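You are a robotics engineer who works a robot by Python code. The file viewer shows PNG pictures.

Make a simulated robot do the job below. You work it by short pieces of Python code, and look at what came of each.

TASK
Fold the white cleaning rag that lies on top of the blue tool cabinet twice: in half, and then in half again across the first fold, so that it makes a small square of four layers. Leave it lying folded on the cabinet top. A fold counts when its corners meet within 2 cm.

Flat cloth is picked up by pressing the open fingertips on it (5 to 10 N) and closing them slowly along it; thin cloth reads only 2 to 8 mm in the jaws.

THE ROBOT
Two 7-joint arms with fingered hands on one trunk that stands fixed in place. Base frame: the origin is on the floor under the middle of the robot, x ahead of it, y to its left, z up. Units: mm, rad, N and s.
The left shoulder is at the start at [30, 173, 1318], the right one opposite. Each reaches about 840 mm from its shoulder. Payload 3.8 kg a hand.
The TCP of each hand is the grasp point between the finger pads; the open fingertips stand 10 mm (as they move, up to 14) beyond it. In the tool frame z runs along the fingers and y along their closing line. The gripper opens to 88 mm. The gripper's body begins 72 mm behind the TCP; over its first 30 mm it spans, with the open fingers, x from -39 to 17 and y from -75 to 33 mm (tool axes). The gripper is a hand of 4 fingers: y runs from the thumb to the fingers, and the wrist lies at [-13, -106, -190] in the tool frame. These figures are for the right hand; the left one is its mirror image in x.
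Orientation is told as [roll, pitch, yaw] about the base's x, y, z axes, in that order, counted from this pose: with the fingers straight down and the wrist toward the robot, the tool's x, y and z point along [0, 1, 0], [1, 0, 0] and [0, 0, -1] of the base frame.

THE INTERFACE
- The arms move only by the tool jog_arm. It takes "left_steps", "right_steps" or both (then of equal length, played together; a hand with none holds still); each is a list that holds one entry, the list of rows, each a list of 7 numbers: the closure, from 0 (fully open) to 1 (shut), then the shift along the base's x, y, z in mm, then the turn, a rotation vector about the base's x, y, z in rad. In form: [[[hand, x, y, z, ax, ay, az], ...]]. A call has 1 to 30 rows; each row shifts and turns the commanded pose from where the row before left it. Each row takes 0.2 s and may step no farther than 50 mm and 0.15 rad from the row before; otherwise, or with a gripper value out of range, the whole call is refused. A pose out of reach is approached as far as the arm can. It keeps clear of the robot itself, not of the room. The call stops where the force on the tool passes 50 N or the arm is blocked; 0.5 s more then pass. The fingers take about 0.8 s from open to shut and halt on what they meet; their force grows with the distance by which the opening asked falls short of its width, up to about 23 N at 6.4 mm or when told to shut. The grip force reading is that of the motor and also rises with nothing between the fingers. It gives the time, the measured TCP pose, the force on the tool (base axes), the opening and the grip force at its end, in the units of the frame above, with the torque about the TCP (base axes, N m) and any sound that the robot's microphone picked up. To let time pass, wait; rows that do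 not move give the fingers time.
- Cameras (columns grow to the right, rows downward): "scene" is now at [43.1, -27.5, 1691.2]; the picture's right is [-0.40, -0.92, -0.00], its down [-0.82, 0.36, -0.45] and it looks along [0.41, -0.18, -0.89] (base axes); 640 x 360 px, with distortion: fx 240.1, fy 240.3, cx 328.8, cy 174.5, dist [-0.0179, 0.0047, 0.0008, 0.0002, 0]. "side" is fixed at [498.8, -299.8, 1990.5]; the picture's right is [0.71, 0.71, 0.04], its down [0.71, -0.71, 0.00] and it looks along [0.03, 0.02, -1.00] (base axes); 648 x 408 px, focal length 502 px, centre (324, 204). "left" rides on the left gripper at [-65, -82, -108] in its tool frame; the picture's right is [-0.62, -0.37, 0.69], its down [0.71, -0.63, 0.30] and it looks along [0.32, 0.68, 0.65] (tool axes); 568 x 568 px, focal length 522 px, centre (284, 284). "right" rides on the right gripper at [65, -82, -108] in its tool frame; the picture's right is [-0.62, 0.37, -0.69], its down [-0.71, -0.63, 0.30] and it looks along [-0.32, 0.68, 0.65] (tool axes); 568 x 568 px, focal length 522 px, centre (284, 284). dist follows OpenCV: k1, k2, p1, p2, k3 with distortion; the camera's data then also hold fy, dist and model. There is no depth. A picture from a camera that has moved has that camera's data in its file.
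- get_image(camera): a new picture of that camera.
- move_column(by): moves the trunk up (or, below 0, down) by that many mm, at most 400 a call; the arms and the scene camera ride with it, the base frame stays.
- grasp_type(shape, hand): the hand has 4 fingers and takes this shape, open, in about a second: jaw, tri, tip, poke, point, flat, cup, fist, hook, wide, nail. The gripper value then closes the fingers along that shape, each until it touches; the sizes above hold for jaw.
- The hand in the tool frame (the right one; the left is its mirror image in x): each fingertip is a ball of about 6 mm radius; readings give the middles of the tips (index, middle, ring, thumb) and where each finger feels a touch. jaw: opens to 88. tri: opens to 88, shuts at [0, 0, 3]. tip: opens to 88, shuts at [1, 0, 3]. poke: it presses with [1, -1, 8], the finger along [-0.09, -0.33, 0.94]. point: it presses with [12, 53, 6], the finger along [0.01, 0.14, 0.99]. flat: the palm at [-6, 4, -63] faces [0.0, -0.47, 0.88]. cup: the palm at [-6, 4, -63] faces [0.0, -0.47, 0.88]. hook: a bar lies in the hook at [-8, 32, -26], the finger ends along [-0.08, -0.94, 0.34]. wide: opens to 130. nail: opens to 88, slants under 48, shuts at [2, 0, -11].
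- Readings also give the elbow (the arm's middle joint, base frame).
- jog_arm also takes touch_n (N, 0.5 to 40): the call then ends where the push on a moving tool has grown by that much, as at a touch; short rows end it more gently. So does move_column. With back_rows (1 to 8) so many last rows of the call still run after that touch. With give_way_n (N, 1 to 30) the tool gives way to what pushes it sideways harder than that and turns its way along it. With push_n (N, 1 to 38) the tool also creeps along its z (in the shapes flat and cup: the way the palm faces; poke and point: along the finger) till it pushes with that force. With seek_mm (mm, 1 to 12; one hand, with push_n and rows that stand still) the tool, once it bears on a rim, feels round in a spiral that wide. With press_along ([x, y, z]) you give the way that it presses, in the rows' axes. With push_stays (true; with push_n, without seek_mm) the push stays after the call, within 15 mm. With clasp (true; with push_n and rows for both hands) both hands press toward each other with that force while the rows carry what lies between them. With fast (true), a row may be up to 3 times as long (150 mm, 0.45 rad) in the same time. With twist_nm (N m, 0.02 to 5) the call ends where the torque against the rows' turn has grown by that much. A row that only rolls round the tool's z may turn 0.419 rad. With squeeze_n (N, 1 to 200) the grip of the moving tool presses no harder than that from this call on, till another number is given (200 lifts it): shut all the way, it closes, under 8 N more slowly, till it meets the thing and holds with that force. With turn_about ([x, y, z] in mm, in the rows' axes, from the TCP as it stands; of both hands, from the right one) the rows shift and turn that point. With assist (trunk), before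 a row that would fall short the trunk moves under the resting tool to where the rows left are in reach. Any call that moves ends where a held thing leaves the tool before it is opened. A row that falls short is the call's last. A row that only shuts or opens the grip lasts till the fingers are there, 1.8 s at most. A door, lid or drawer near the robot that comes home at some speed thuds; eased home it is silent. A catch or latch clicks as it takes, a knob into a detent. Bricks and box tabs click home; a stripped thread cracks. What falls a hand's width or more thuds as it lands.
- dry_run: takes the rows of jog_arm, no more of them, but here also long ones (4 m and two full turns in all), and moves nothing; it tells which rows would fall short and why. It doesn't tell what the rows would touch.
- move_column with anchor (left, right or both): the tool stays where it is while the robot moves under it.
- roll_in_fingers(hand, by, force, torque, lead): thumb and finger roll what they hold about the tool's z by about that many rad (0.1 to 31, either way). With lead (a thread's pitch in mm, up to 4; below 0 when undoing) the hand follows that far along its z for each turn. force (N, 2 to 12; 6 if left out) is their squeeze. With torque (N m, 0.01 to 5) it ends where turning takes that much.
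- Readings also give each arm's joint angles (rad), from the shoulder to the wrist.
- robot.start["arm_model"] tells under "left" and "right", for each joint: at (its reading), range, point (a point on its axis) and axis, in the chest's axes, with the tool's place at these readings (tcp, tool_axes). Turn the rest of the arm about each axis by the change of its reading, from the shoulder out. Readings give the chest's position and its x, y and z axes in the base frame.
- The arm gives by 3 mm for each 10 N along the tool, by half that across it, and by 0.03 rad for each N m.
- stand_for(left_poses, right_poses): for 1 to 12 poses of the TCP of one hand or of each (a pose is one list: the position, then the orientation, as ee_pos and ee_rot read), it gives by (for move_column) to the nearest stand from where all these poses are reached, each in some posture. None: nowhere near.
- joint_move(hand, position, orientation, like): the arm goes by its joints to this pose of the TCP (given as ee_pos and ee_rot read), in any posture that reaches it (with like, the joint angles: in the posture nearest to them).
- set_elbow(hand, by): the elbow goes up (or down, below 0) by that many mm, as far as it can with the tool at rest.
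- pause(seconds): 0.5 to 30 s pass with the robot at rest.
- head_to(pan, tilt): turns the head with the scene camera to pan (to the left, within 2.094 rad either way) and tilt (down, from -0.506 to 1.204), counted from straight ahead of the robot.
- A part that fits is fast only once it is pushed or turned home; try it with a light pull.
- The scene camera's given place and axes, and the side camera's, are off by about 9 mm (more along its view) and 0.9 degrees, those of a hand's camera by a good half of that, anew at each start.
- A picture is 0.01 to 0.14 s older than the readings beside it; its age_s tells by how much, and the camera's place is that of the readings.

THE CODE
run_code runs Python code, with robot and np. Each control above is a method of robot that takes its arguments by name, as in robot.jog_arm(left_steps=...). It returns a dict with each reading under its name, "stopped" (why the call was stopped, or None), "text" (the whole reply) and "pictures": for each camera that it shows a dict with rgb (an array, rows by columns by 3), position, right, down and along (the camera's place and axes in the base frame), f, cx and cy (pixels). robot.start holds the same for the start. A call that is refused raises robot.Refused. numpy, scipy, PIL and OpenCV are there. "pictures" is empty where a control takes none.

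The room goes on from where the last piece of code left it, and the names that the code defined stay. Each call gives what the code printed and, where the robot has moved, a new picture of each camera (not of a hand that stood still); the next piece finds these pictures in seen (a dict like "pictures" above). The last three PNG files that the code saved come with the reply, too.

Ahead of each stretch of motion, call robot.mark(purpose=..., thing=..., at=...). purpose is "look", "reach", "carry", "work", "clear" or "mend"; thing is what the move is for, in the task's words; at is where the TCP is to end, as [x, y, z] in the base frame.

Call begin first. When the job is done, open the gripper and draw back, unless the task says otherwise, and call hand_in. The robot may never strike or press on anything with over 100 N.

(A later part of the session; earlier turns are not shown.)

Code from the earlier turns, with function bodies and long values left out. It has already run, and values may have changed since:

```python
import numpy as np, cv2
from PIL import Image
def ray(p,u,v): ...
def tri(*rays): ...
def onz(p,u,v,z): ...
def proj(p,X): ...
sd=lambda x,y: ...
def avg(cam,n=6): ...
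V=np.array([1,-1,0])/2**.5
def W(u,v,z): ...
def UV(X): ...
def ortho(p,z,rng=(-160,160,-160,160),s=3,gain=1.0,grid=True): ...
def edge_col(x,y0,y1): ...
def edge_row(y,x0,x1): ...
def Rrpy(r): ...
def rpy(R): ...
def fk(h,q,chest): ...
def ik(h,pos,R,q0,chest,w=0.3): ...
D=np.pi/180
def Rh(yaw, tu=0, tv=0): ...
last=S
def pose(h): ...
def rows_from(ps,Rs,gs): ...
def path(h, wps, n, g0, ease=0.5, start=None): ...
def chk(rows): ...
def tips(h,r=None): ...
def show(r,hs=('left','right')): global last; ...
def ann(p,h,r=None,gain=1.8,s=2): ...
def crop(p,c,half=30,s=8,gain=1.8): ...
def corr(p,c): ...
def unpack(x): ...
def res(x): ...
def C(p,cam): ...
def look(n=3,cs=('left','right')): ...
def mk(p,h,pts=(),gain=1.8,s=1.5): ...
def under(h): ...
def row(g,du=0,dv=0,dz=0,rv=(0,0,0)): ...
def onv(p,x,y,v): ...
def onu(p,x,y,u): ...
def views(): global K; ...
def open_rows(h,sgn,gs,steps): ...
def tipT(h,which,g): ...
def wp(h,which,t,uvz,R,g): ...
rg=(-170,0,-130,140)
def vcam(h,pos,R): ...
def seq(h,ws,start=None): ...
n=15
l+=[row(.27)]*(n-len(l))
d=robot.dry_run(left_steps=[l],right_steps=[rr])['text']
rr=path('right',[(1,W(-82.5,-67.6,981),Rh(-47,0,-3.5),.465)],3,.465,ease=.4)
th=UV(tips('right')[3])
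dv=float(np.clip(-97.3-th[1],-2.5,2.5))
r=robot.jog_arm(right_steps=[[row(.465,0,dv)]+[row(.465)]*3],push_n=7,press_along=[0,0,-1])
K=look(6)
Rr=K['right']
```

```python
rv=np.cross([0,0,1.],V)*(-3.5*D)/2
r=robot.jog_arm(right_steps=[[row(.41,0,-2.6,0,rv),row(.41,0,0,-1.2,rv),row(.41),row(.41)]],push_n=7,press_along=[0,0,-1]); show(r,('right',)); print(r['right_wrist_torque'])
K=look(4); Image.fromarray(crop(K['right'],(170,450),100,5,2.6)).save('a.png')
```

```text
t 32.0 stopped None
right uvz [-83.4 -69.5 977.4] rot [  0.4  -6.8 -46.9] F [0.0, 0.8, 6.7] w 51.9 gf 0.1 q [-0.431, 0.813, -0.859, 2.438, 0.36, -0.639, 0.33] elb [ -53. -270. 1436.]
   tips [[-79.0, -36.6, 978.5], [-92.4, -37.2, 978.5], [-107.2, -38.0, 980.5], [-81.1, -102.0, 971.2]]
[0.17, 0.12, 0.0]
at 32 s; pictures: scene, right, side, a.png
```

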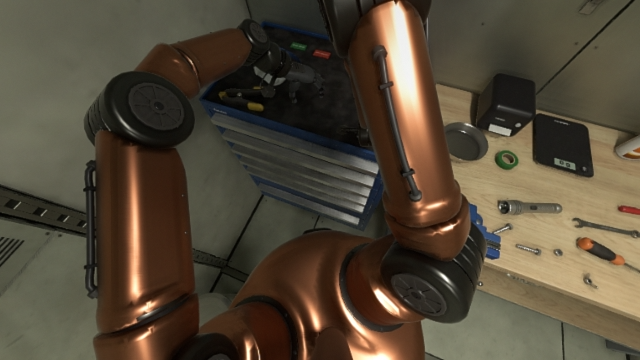

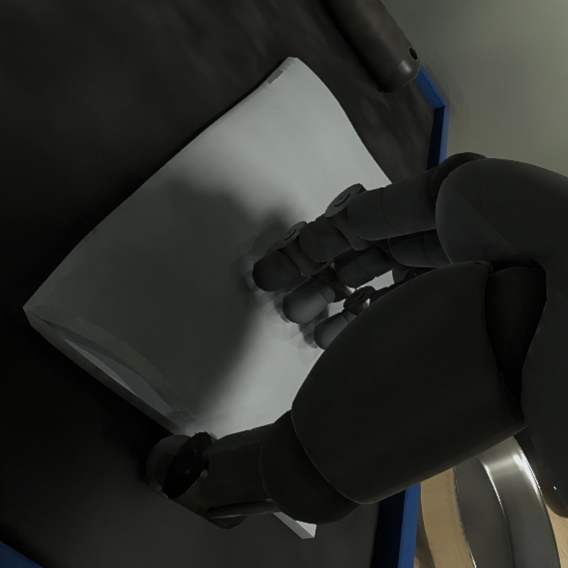

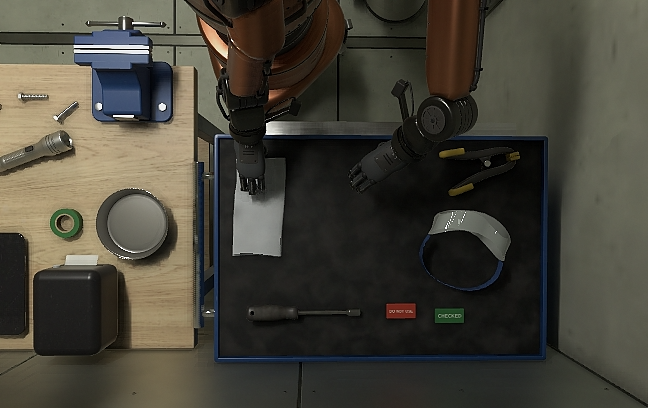

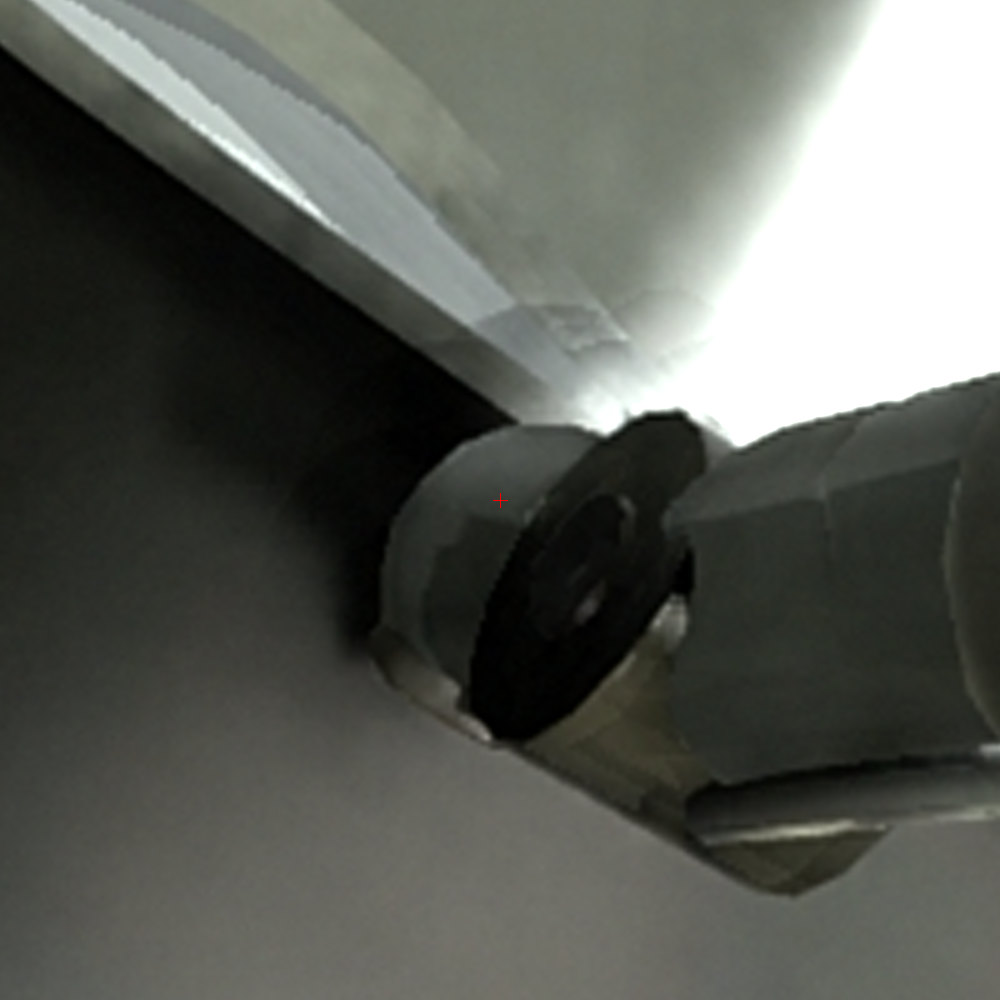

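```python
ax=np.cross([0,0,1.],V)*D
gs=[.46,.51,.56,.61,.66,.71,.76]; dt=[.4,0,-.3,-.5,-.7,-.9,-1.1]; dvs=[3.2,2.5,2.3,2.3,2.3,2.3,2.3]
r=robot.jog_arm(right_steps=[[row(g,0,dv,0,ax*t) for g,t,dv in zip(gs,dt,dvs)]],push_n=7,press_along=[0,0,-1]); show(r,('right',)); print(r['right_wrist_torque'])
K=look(4); Image.fromarray(np.hstack([crop(K['right'],(190,400),170,3,2.2),crop(K['left'],(400,80),102,5,1.5)])).save('a.png')
```

```text
t 33.9 stopped None
right uvz [-82.3 -51.1 976.3] rot [  0.3 -10.3 -46.9] F [-0.5, -0.7, 7.1] w 19.4 gf 7.5 q [-0.401, 0.852, -0.852, 2.409, 0.361, -0.7, 0.342] elb [ -48. -260. 1428.]
   tips [[-77.7, -38.1, 977.2], [-91.8, -36.4, 977.3], [-105.8, -37.6, 978.8], [-81.2, -57.5, 975.2]]
[-0.09, -0.07, 0.01]
at 35 s; pictures: scene, right, side
```

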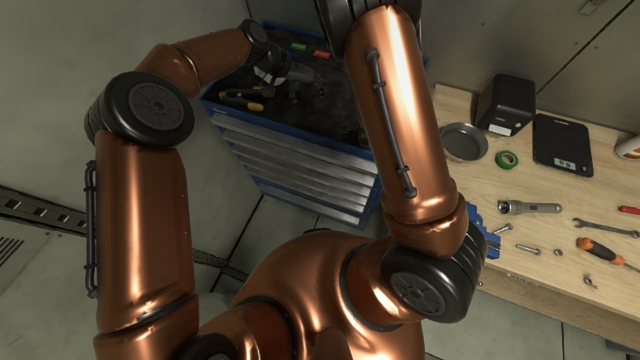

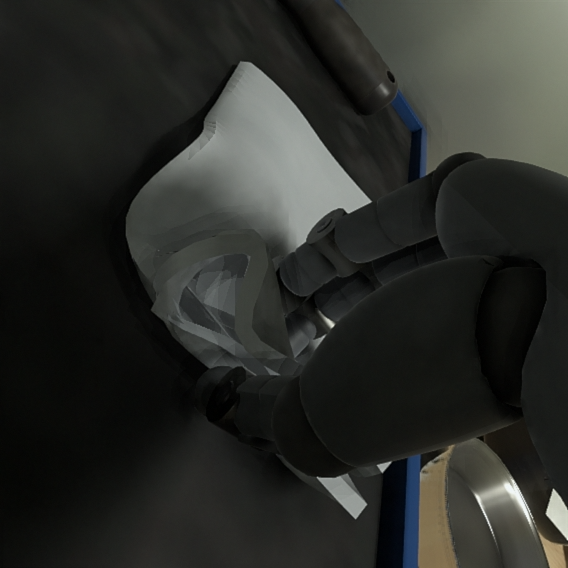

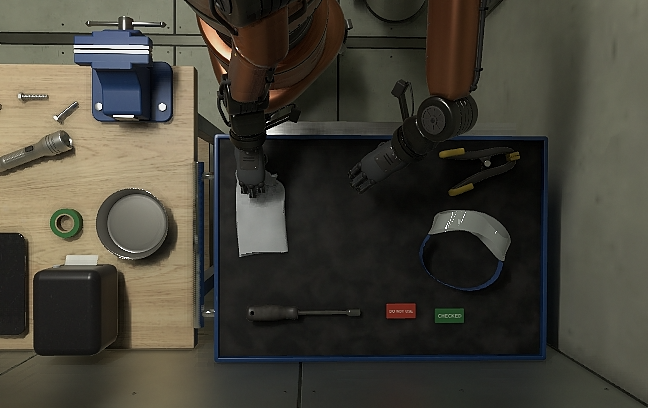

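```python
K=look(6,cs=('left','right','side'))
Image.fromarray(crop(K['right'],(250,360),170,3,2.6)).save('a.png')
Image.fromarray(np.hstack([crop(K['left'],(370,80),130,3,1.5),cv2.resize(ortho(K['side'],969,rng=(-170,30,-130,130),s=3,gain=1.6),(600,780))])).save('b.png')
Image.fromarray(mk(K['right'],'right',gain=2.2,s=2)).save('c.png')
print(last['text'])
```

```text
time: 33.9
left_ee_pos: [537.8, -175.5, 1052.3]
left_ee_rot: [0.041, -0.035, -1.71]
left_ft_force: [-1.0, -0.4, 0.5]
left_wrist_torque: [0.01, -0.01, 0.01]
left_grip_width: 63.3
left_grasp_force: 0.0
left_shape: jaw
left_fingertips: [[-5.2, 38.1, 4.0], [9.8, 38.1, 3.0], [23.3, 37.9, 0.0], [0.4, -38.3, 2.1]]
left_joint angles: [-0.278, 1.229, 0.295, 0.991, 0.065, 0.867, -1.384]
left_elbow: [330.8, 110.0, 1325.2]
right_ee_pos: [402.7, -342.1, 976.3]
right_ee_rot: [0.006, -0.179, -0.818]
right_ft_force: [-0.5, -0.7, 7.1]
right_wrist_torque: [-0.09, -0.07, 0.01]
right_grip_width: 19.4
right_grasp_force: 7.5
right_shape: jaw
right_fingertips: [[5.0, 12.8, 1.4], [-9.0, 14.9, 1.6], [-23.0, 14.4, -0.1], [0.9, -6.6, -0.1]]
right_joint angles: [-0.401, 0.852, -0.852, 2.409, 0.361, -0.7, 0.342]
right_elbow: [279.9, -170.1, 1428.0]
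right joints allow a turn about the tool's z of: [0.524, -6.283]
trunk travel left (down, up): [-225.0, 365.0]
chest position: [0.1, 0.1, 1222.7]
chest axes: [[1.0, -0.0001, 0.0], [0.0001, 1.0, 0.0], [0.0, 0.0, 1.0]]
head pan, tilt: [-0.408, 1.107]
at 35 s; pictures: a.png, b.png, c.png
```

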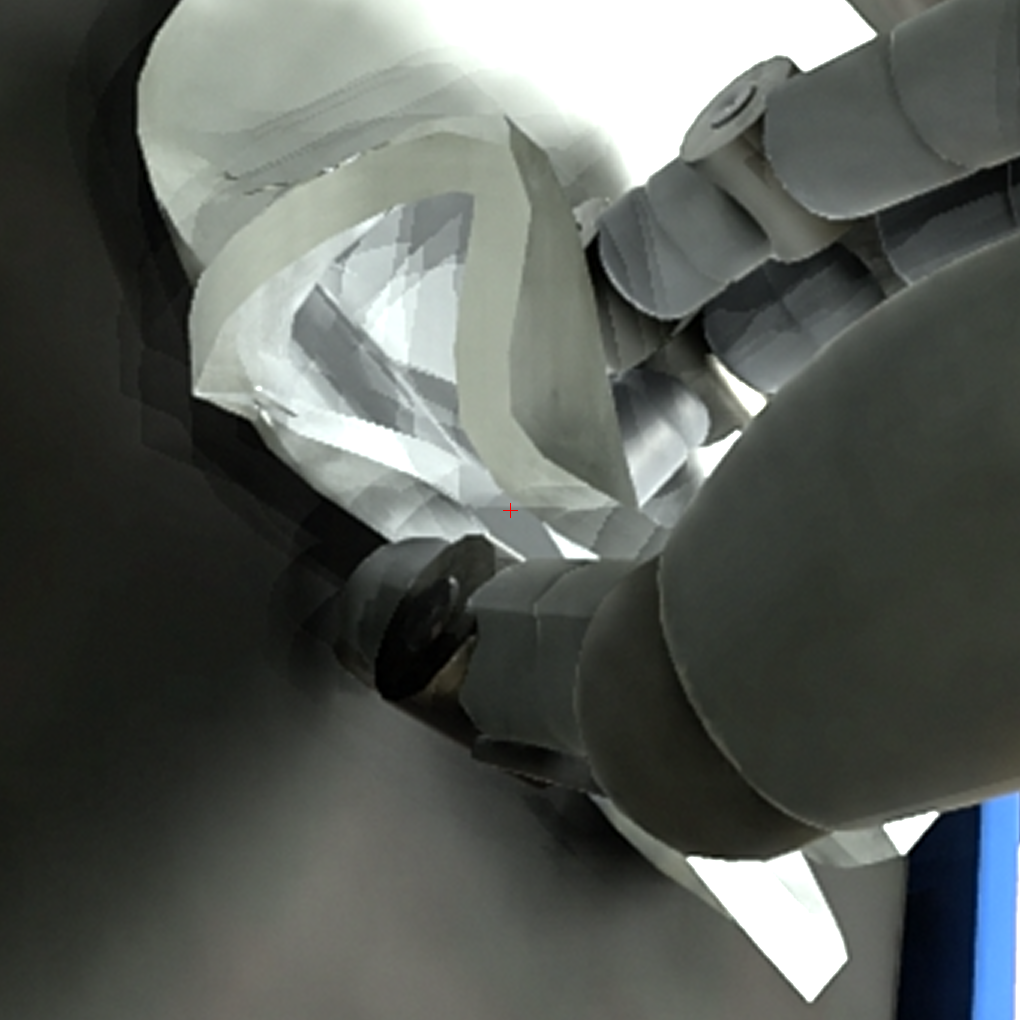

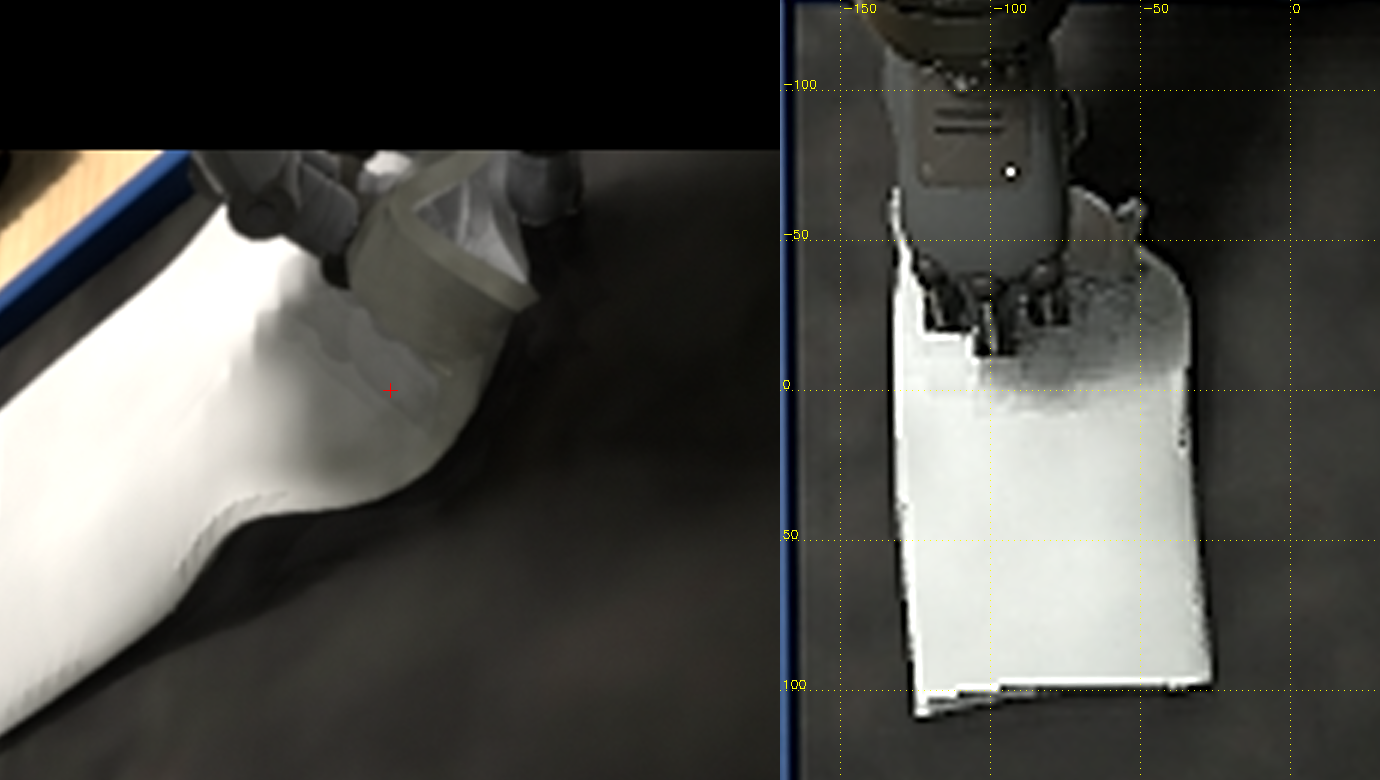

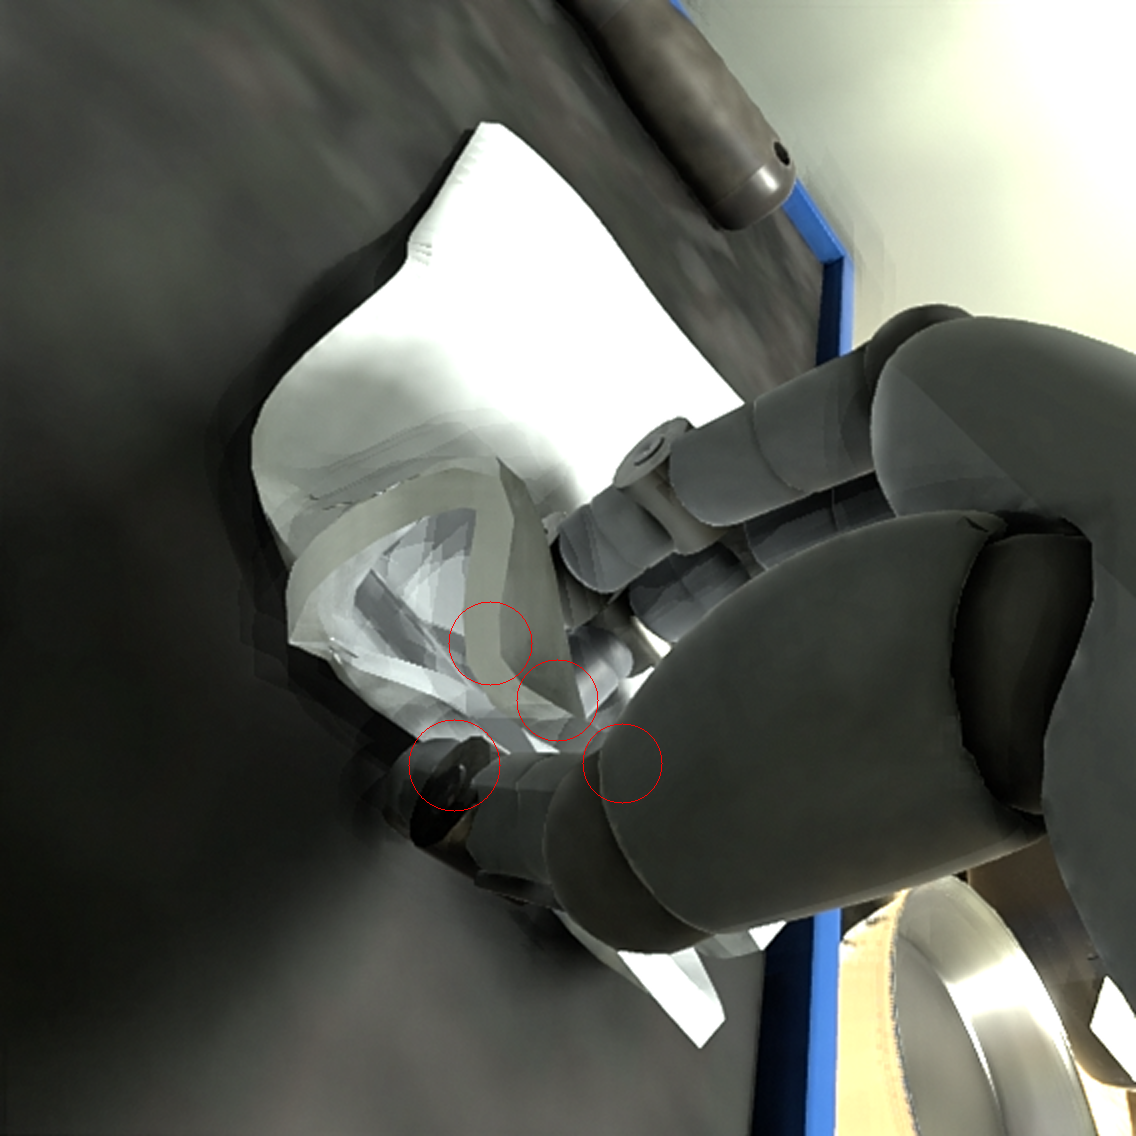

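```python
r=robot.jog_arm(right_steps=[[row(.83,0,1.5),row(.9,0,1.5),row(1,0,0),row(1)]],push_n=5,press_along=[0,0,-1]); show(r,('right',)); print(r['right_wrist_torque'],r['right_fingertips'])
def views2(cr=(250,360),cl=(370,100)):
    global K
    K=look(5,cs=('left','right','side'))
    Image.fromarray(mk(K['right'],None,gain=2.0,s=1.8)).save('a.png')
    Image.fromarray(np.hstack([crop(K['left'],cl,135,3,1.5),ortho(K['side'],969,rng=(-170,30,-130,140),s=3,gain=1.4)])).save('b.png')
views2()
```

```text
t 36.2 stopped None
right uvz [-82.7 -47.6 979. ] rot [  0.5 -10.5 -46.8] F [1.1, -1.6, 9.8] w 2.1 gf 0.6 q [-0.401, 0.845, -0.859, 2.4, 0.358, -0.691, 0.337] elb [ -51. -259. 1432.]
   tips [[-78.0, -40.0, 976.2], [-93.2, -40.1, 975.6], [-106.8, -47.1, 977.9], [-82.4, -60.5, 973.7]]
[-0.1, 0.01, 0.03] [[4.9, 6.8, 4.2], [-10.3, 7.1, 4.7], [-24.1, 1.0, 1.1], [-0.2, -13.7, 2.8]]
at 37 s; pictures: scene, right, side, a.png, b.png
```

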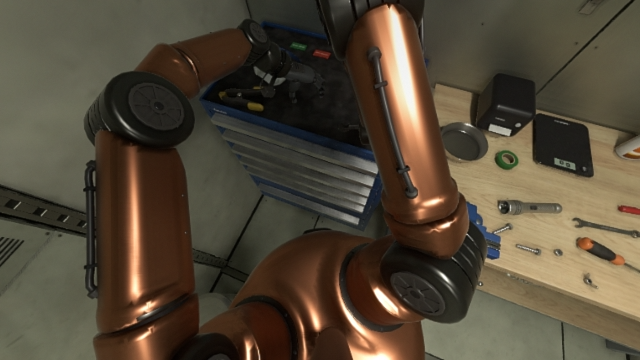

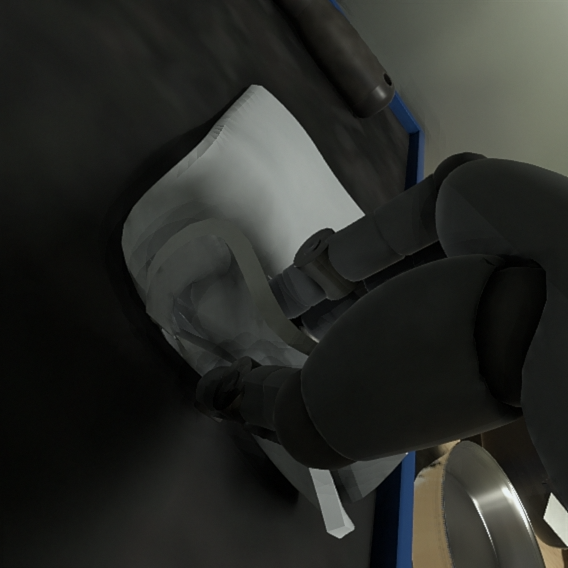

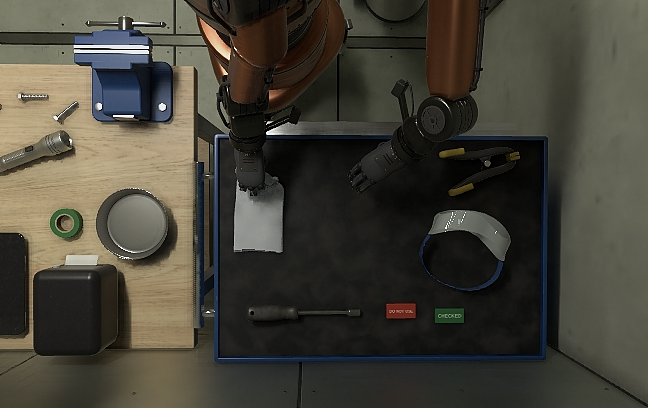

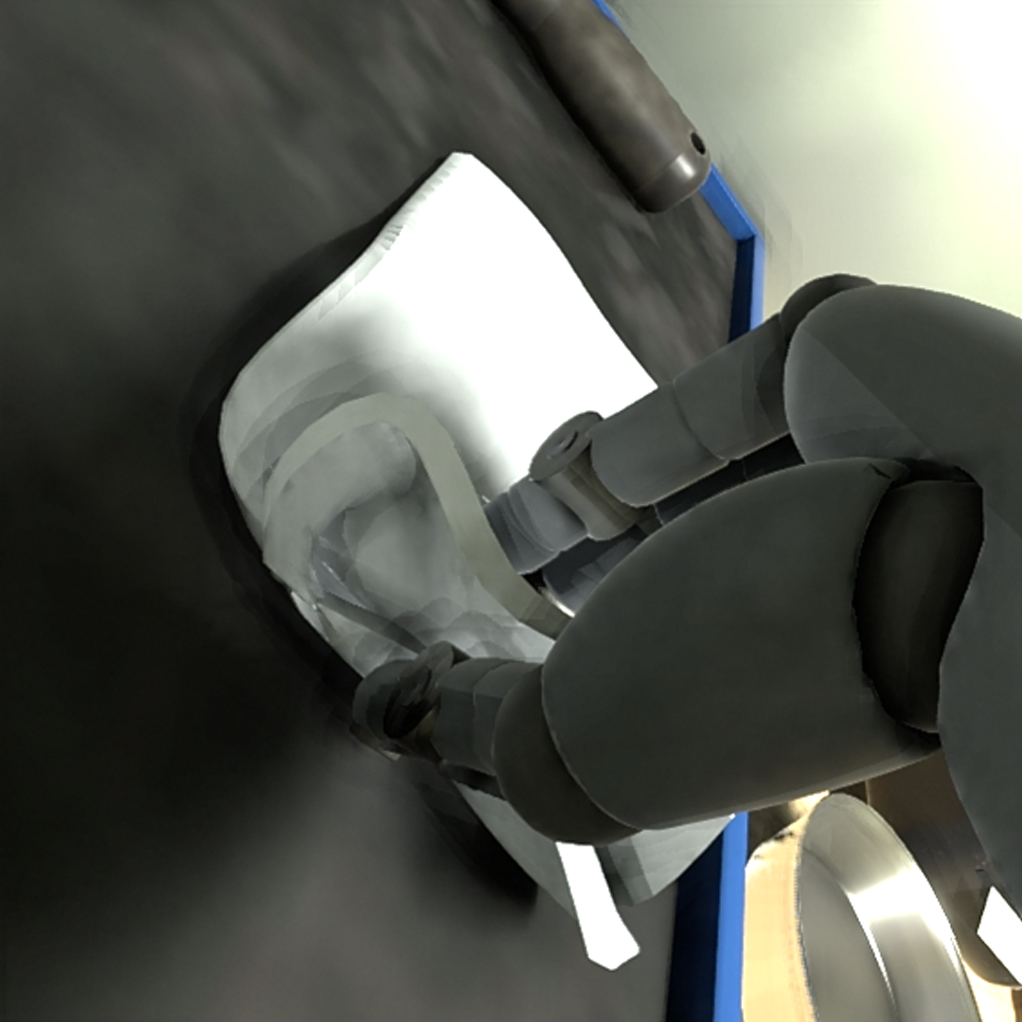

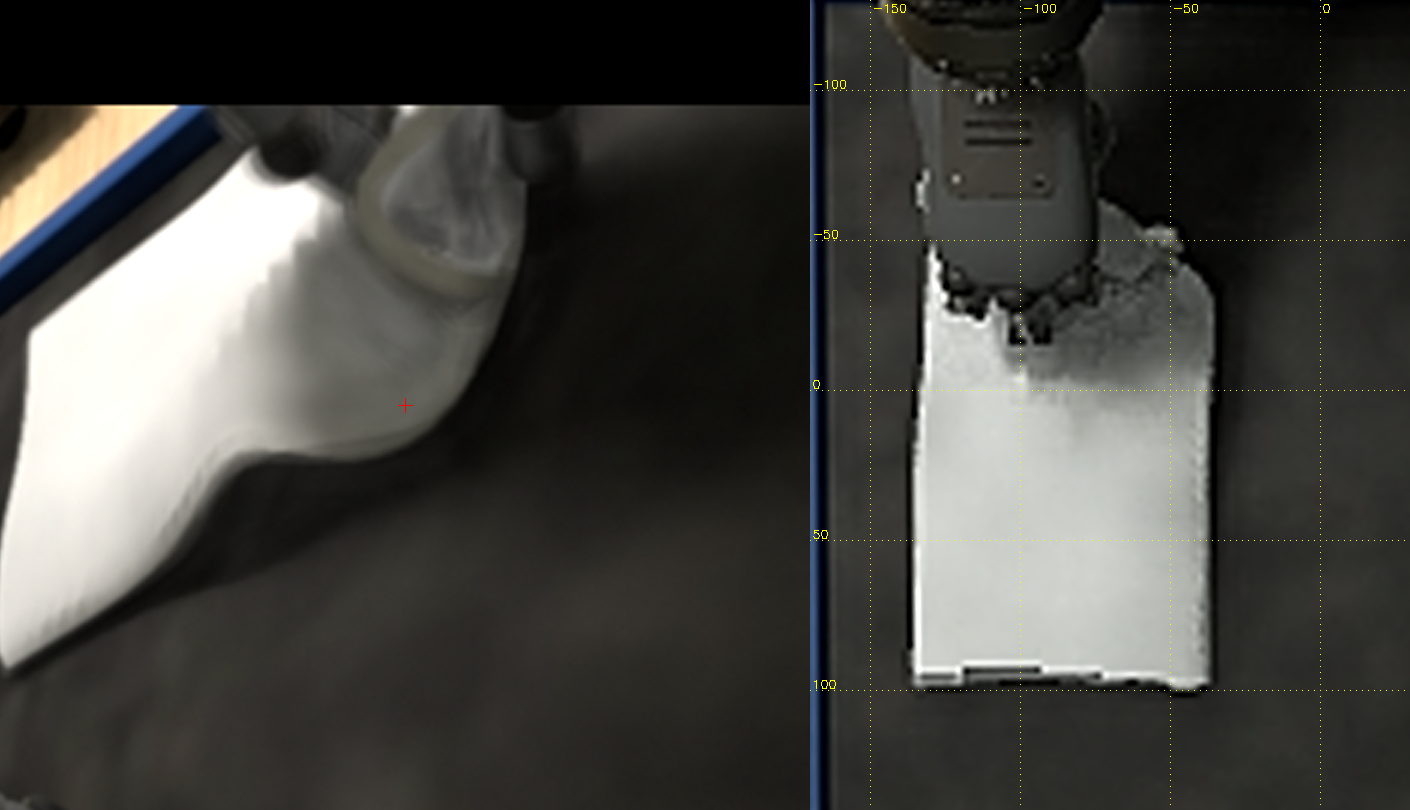

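```python
ims=[]
for i in range(4):
    r=robot.get_image(camera='right'); ims.append(crop(r['pictures']['right'],(260,370),170,2,2.6))
    print({k:r.get(k) for k in ('time','right_grip_width','right_grasp_force','right_ft_force','right_fingertips','right_ee_pos')})
Image.fromarray(np.vstack([np.hstack(ims[:2]),np.hstack(ims[2:])])).save('a.png')
print(r['text'])
```

```text
{'time': None, 'right_grip_width': None, 'right_grasp_force': None, 'right_ft_force': None, 'right_fingertips': None, 'right_ee_pos': None}
{'time': None, 'right_grip_width': None, 'right_grasp_force': None, 'right_ft_force': None, 'right_fingertips': None, 'right_ee_pos': None}
{'time': None, 'right_grip_width': None, 'right_grasp_force': None, 'right_ft_force': None, 'right_fingertips': None, 'right_ee_pos': None}
{'time': None, 'right_grip_width': None, 'right_grasp_force': None, 'right_ft_force': None, 'right_fingertips': None, 'right_ee_pos': None}
taken
at 37 s; pictures: a.png
```

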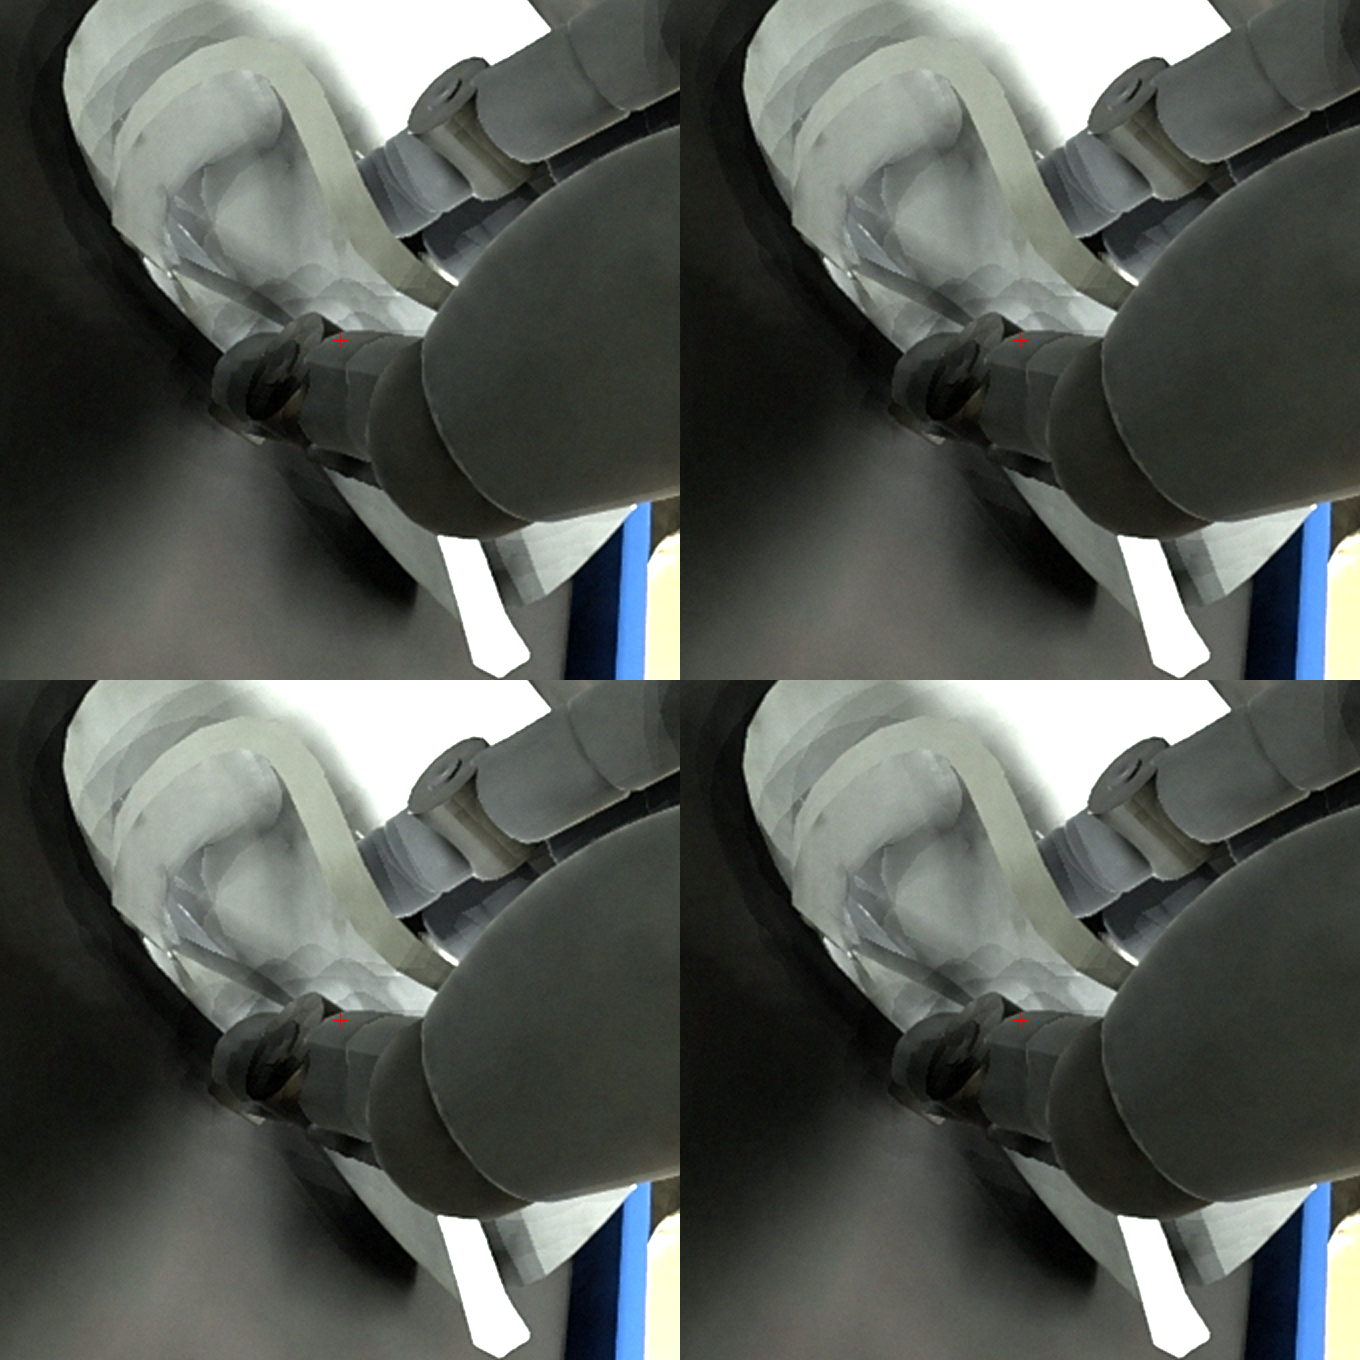

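```python
r=robot.pause(seconds=0.5); show(r,('right',)); print(r['text'])
K=look(4,cs=('left','right','side'))
Image.fromarray(crop(K['right'],(210,360),100,5,2.8)).save('a.png')
Image.fromarray(crop(K['left'],(370,60),90,5,1.8)).save('b.png')
```

```text
t 37.5 stopped None
right uvz [-81.9 -47.8 978.8] rot [  0.5 -10.5 -46.8] F [0.3, -0.8, 8.5] w 0.3 gf 23.2 q [-0.401, 0.845, -0.859, 2.4, 0.356, -0.689, 0.337] elb [ -50. -260. 1428.]
   tips [[-78.0, -41.8, 975.2], [-93.8, -45.1, 977.4], [-106.2, -47.0, 978.4], [-82.9, -58.0, 974.1]]
time: 37.5
left_ee_pos: [537.7, -175.0, 1052.5]
left_ee_rot: [0.041, -0.035, -1.71]
left_ft_force: [0.3, -0.6, -0.8]
left_mean force: [-0.01, -0.59, 0.05]
left_wrist_torque: [0.0, 0.02, 0.0]
left_grip_width: 63.3
left_grasp_force: 0.0
left_shape: jaw
left_fingertips: [[-5.2, 38.1, 4.0], [9.8, 38.1, 3.0], [23.3, 37.9, 0.0], [0.4, -38.3, 2.1]]
left_joint angles: [-0.278, 1.229, 0.295, 0.991, 0.065, 0.867, -1.384]
left_elbow: [330.8, 110.0, 1325.2]
right_ee_pos: [405.3, -344.1, 978.8]
right_ee_rot: [0.008, -0.183, -0.817]
right_ft_force: [0.3, -0.8, 8.5]
right_mean force: [-0.19, -1.13, 8.77]
right_wrist_torque: [-0.03, 0.01, 0.04]
right_grip_width: 0.3
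right_grasp_force: 23.2
right_shape: jaw
right_fingertips: [[4.0, 5.1, 4.6], [-11.8, 2.8, 1.8], [-24.3, 1.5, 0.5], [-1.4, -10.9, 2.8]]
right_joint angles: [-0.401, 0.845, -0.859, 2.4, 0.356, -0.689, 0.337]
right_elbow: [277.3, -171.7, 1427.5]
trunk travel left (down, up): [-225.0, 365.0]
chest position: [-0.0, 0.4, 1222.7]
chest axes: [[1.0, 0.0001, 0.0001], [-0.0001, 1.0, -0.0003], [-0.0001, 0.0003, 1.0]]
head pan, tilt: [-0.408, 1.107]
at 37 s; pictures: scene, side, a.png, b.png
```

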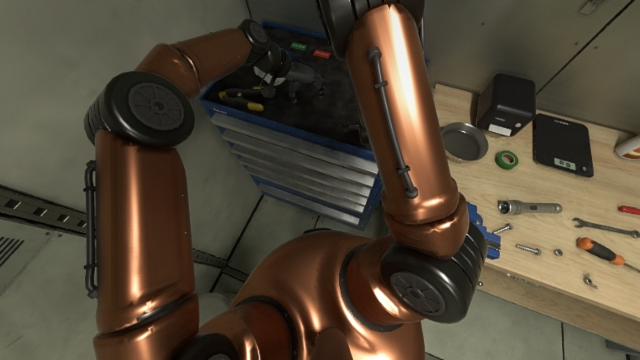

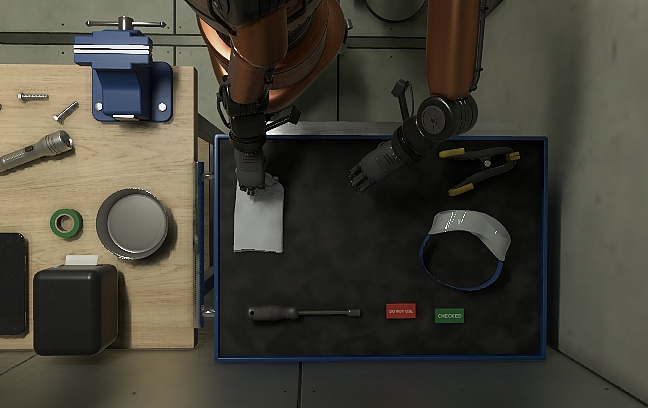

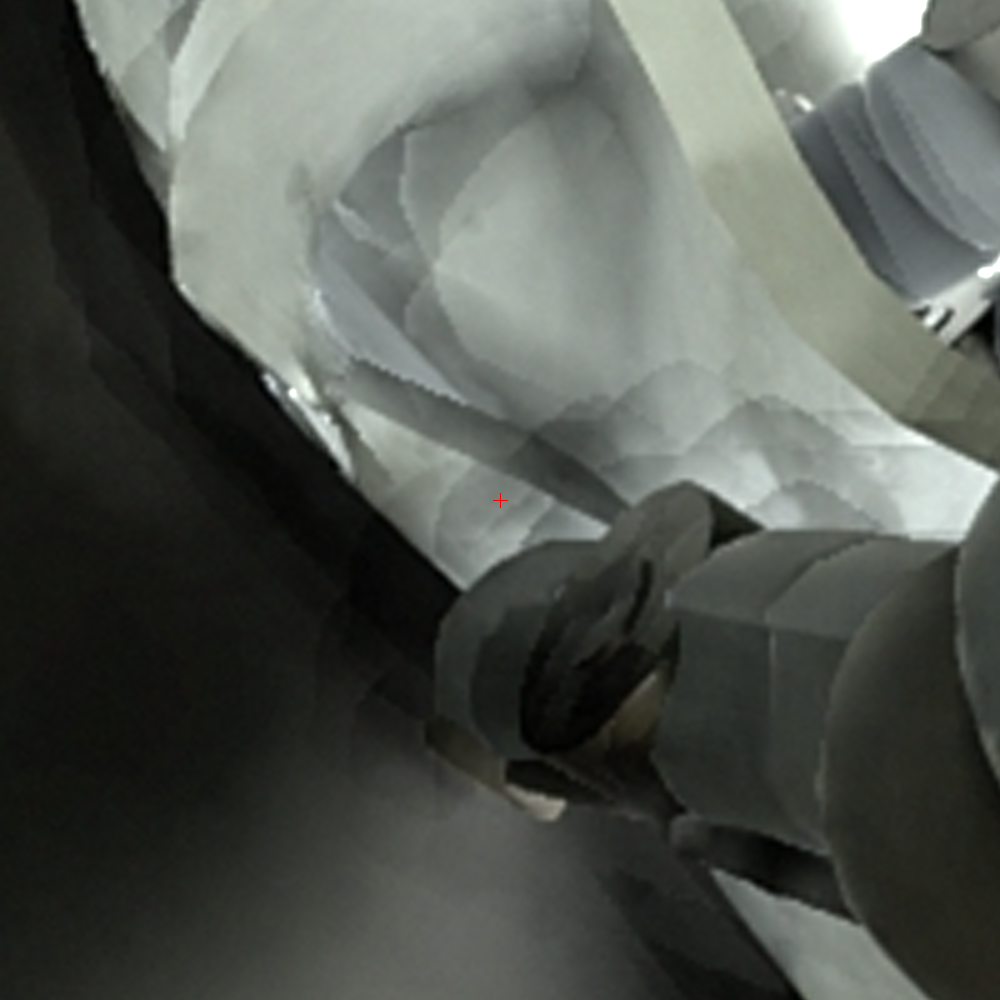

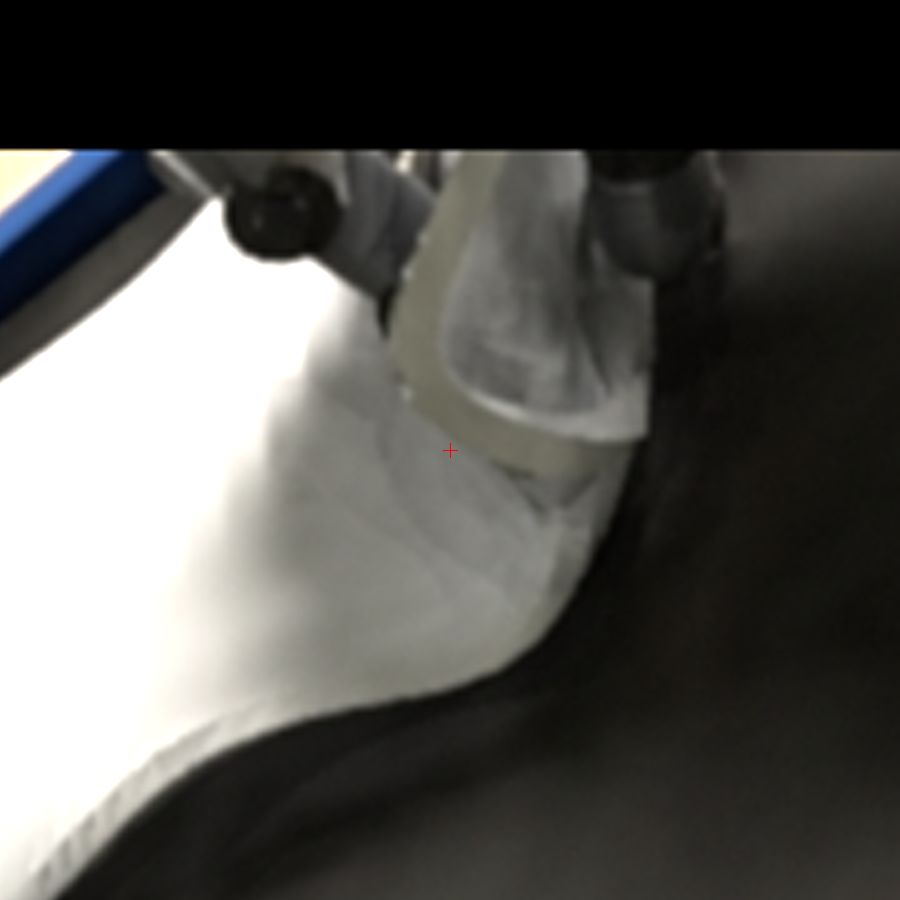

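```python
robot.mark(purpose='work',thing='white cleaning rag',at=[float(x) for x in W(-84,55,992)])
arc=[(.33,-42,1003,-2),(.68,-21,1024,10),(1,3,1031,22)]
rr=path('right',[(t,W(-82.5,v,z),Rh(-46.5,0,a),1) for t,v,z,a in arc],10,1,ease=.4)
print(chk(rr))
d=robot.dry_run(right_steps=[rr])['text']; print(d)
if d.startswith('every row'):
    r=robot.jog_arm(right_steps=[rr]); show(r,('right',)); print(r['right_fingertips']); views2(cl=(320,110))
```

```text
(np.float64(11.1), np.float64(0.073))
every row is in reach
right fingertips at the last pose, as now bent (base frame): [[445.0, -380.0, 1022.0], [433.0, -390.0, 1025.0], [423.0, -398.0, 1028.0], [431.0, -373.0, 1029.0]]
t 40.0 stopped None
right uvz [ -83.6    1.1 1027.1] rot [ -0.5  22.5 -46.6] F [0.1, -0.9, -0.2] w 0.3 gf 23.3 q [-0.23, 0.672, -0.899, 1.848, 0.262, 0.428, 0.122] elb [-114. -237. 1450.]
   tips [[-77.6, 2.4, 1021.6], [-93.5, 1.7, 1024.2], [-106.2, -0.4, 1027.4], [-83.3, -10.3, 1029.3]]
[[6.1, 3.1, 4.6], [-9.9, 1.9, 2.4], [-22.7, -0.9, 0.3], [0.0, -11.4, 2.3]]
at 40 s; pictures: scene, right, side, a.png, b.png
```

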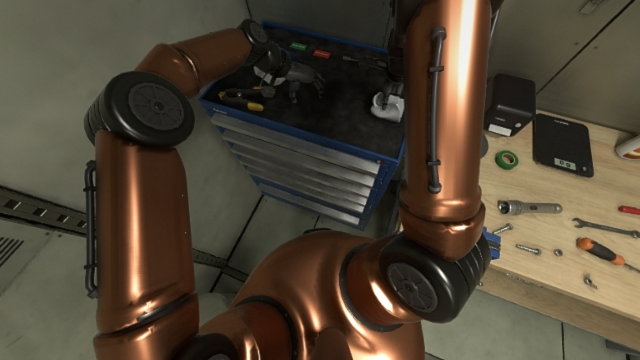

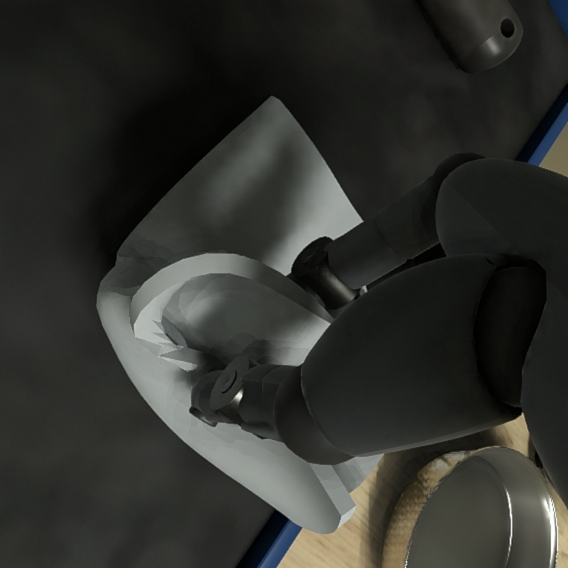

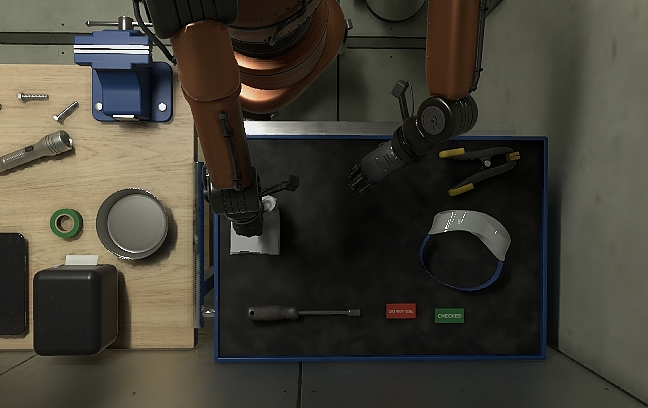

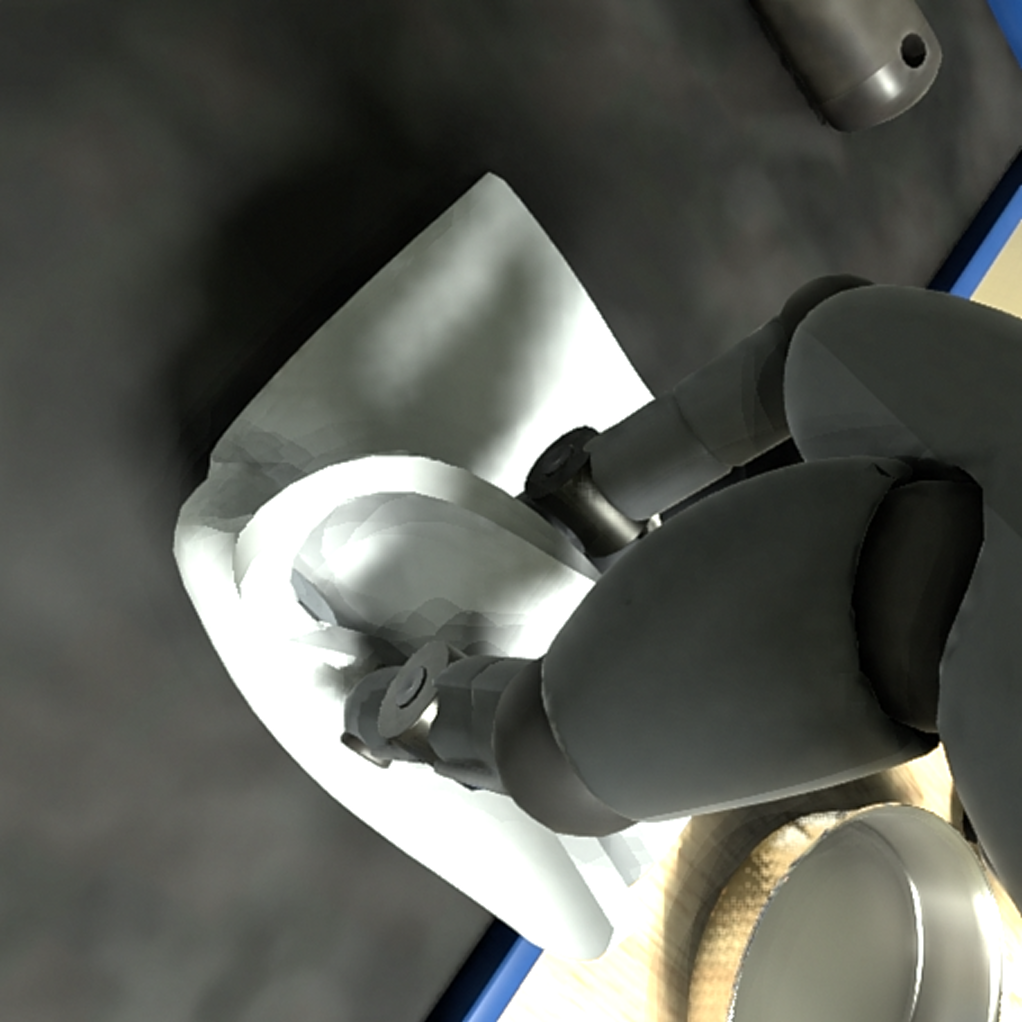

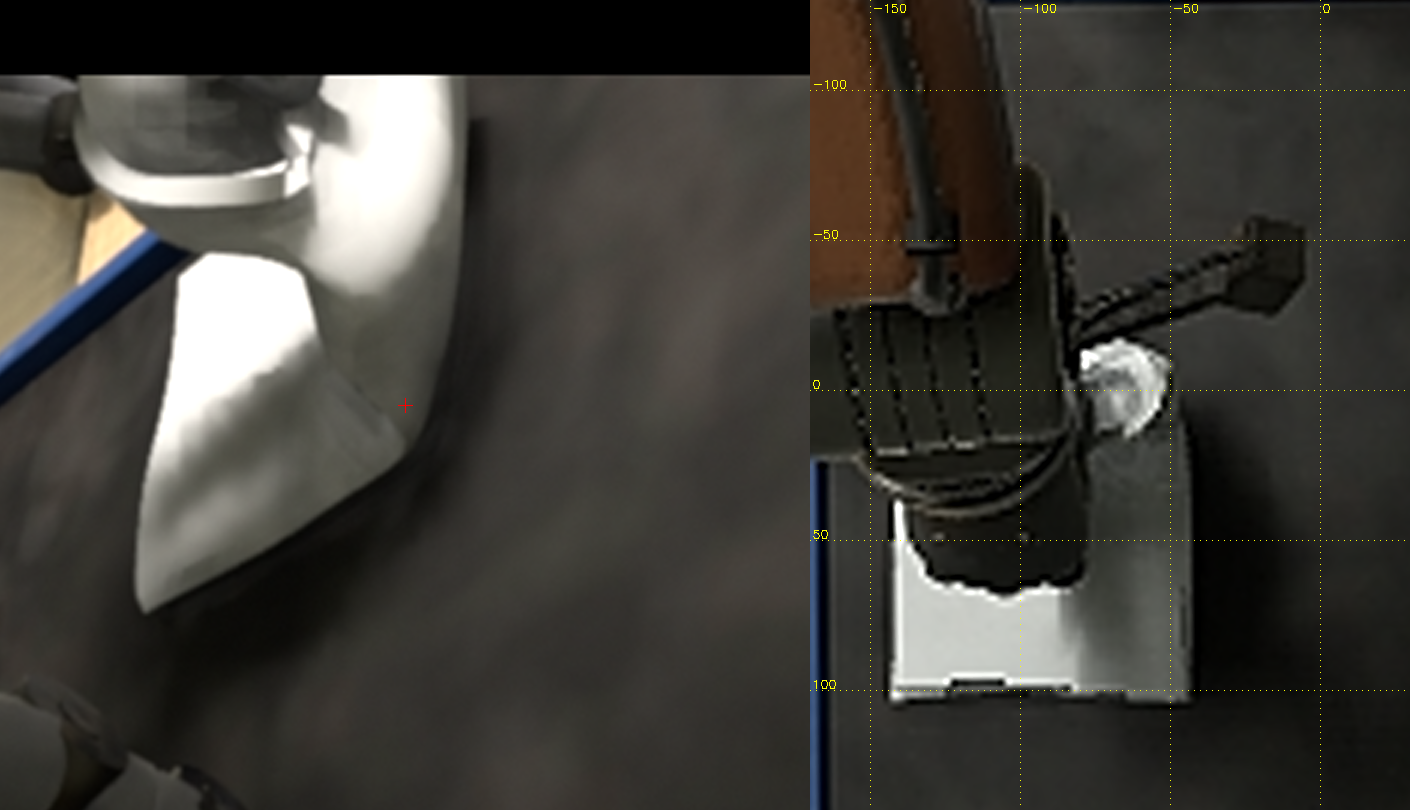

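```python
K=look(5,cs=('left','right','side')); K['scene']=avg('scene',6)
Image.fromarray(crop(K['right'],(240,390),170,3,1.5)).save('a.png')
Image.fromarray(np.hstack([crop(K['left'],(280,95),100,4,1.2),crop(K['scene'],(388,103),25,16,1.1)])).save('b.png')
for nm,a,b in [('crease corner',(134,330),(287,38)),('far crease',(272,96),(233,179)),('kink',(117,260),(320,125))]:
    X,e=tri(ray(K['right'],*a),ray(K['left'],*b)); print(nm,UV(X),e)
```

```text
crease corner [ -57.91204538  -10.96015511 1021.9       ] [0.5, 0.5]
far crease [-44.54772721 103.52043277 966.8       ] [0.9, 0.9]
kink [-46.88117959  11.38441918 969.1       ] [2.4, 2.4]
at 40 s; pictures: a.png, b.png
```

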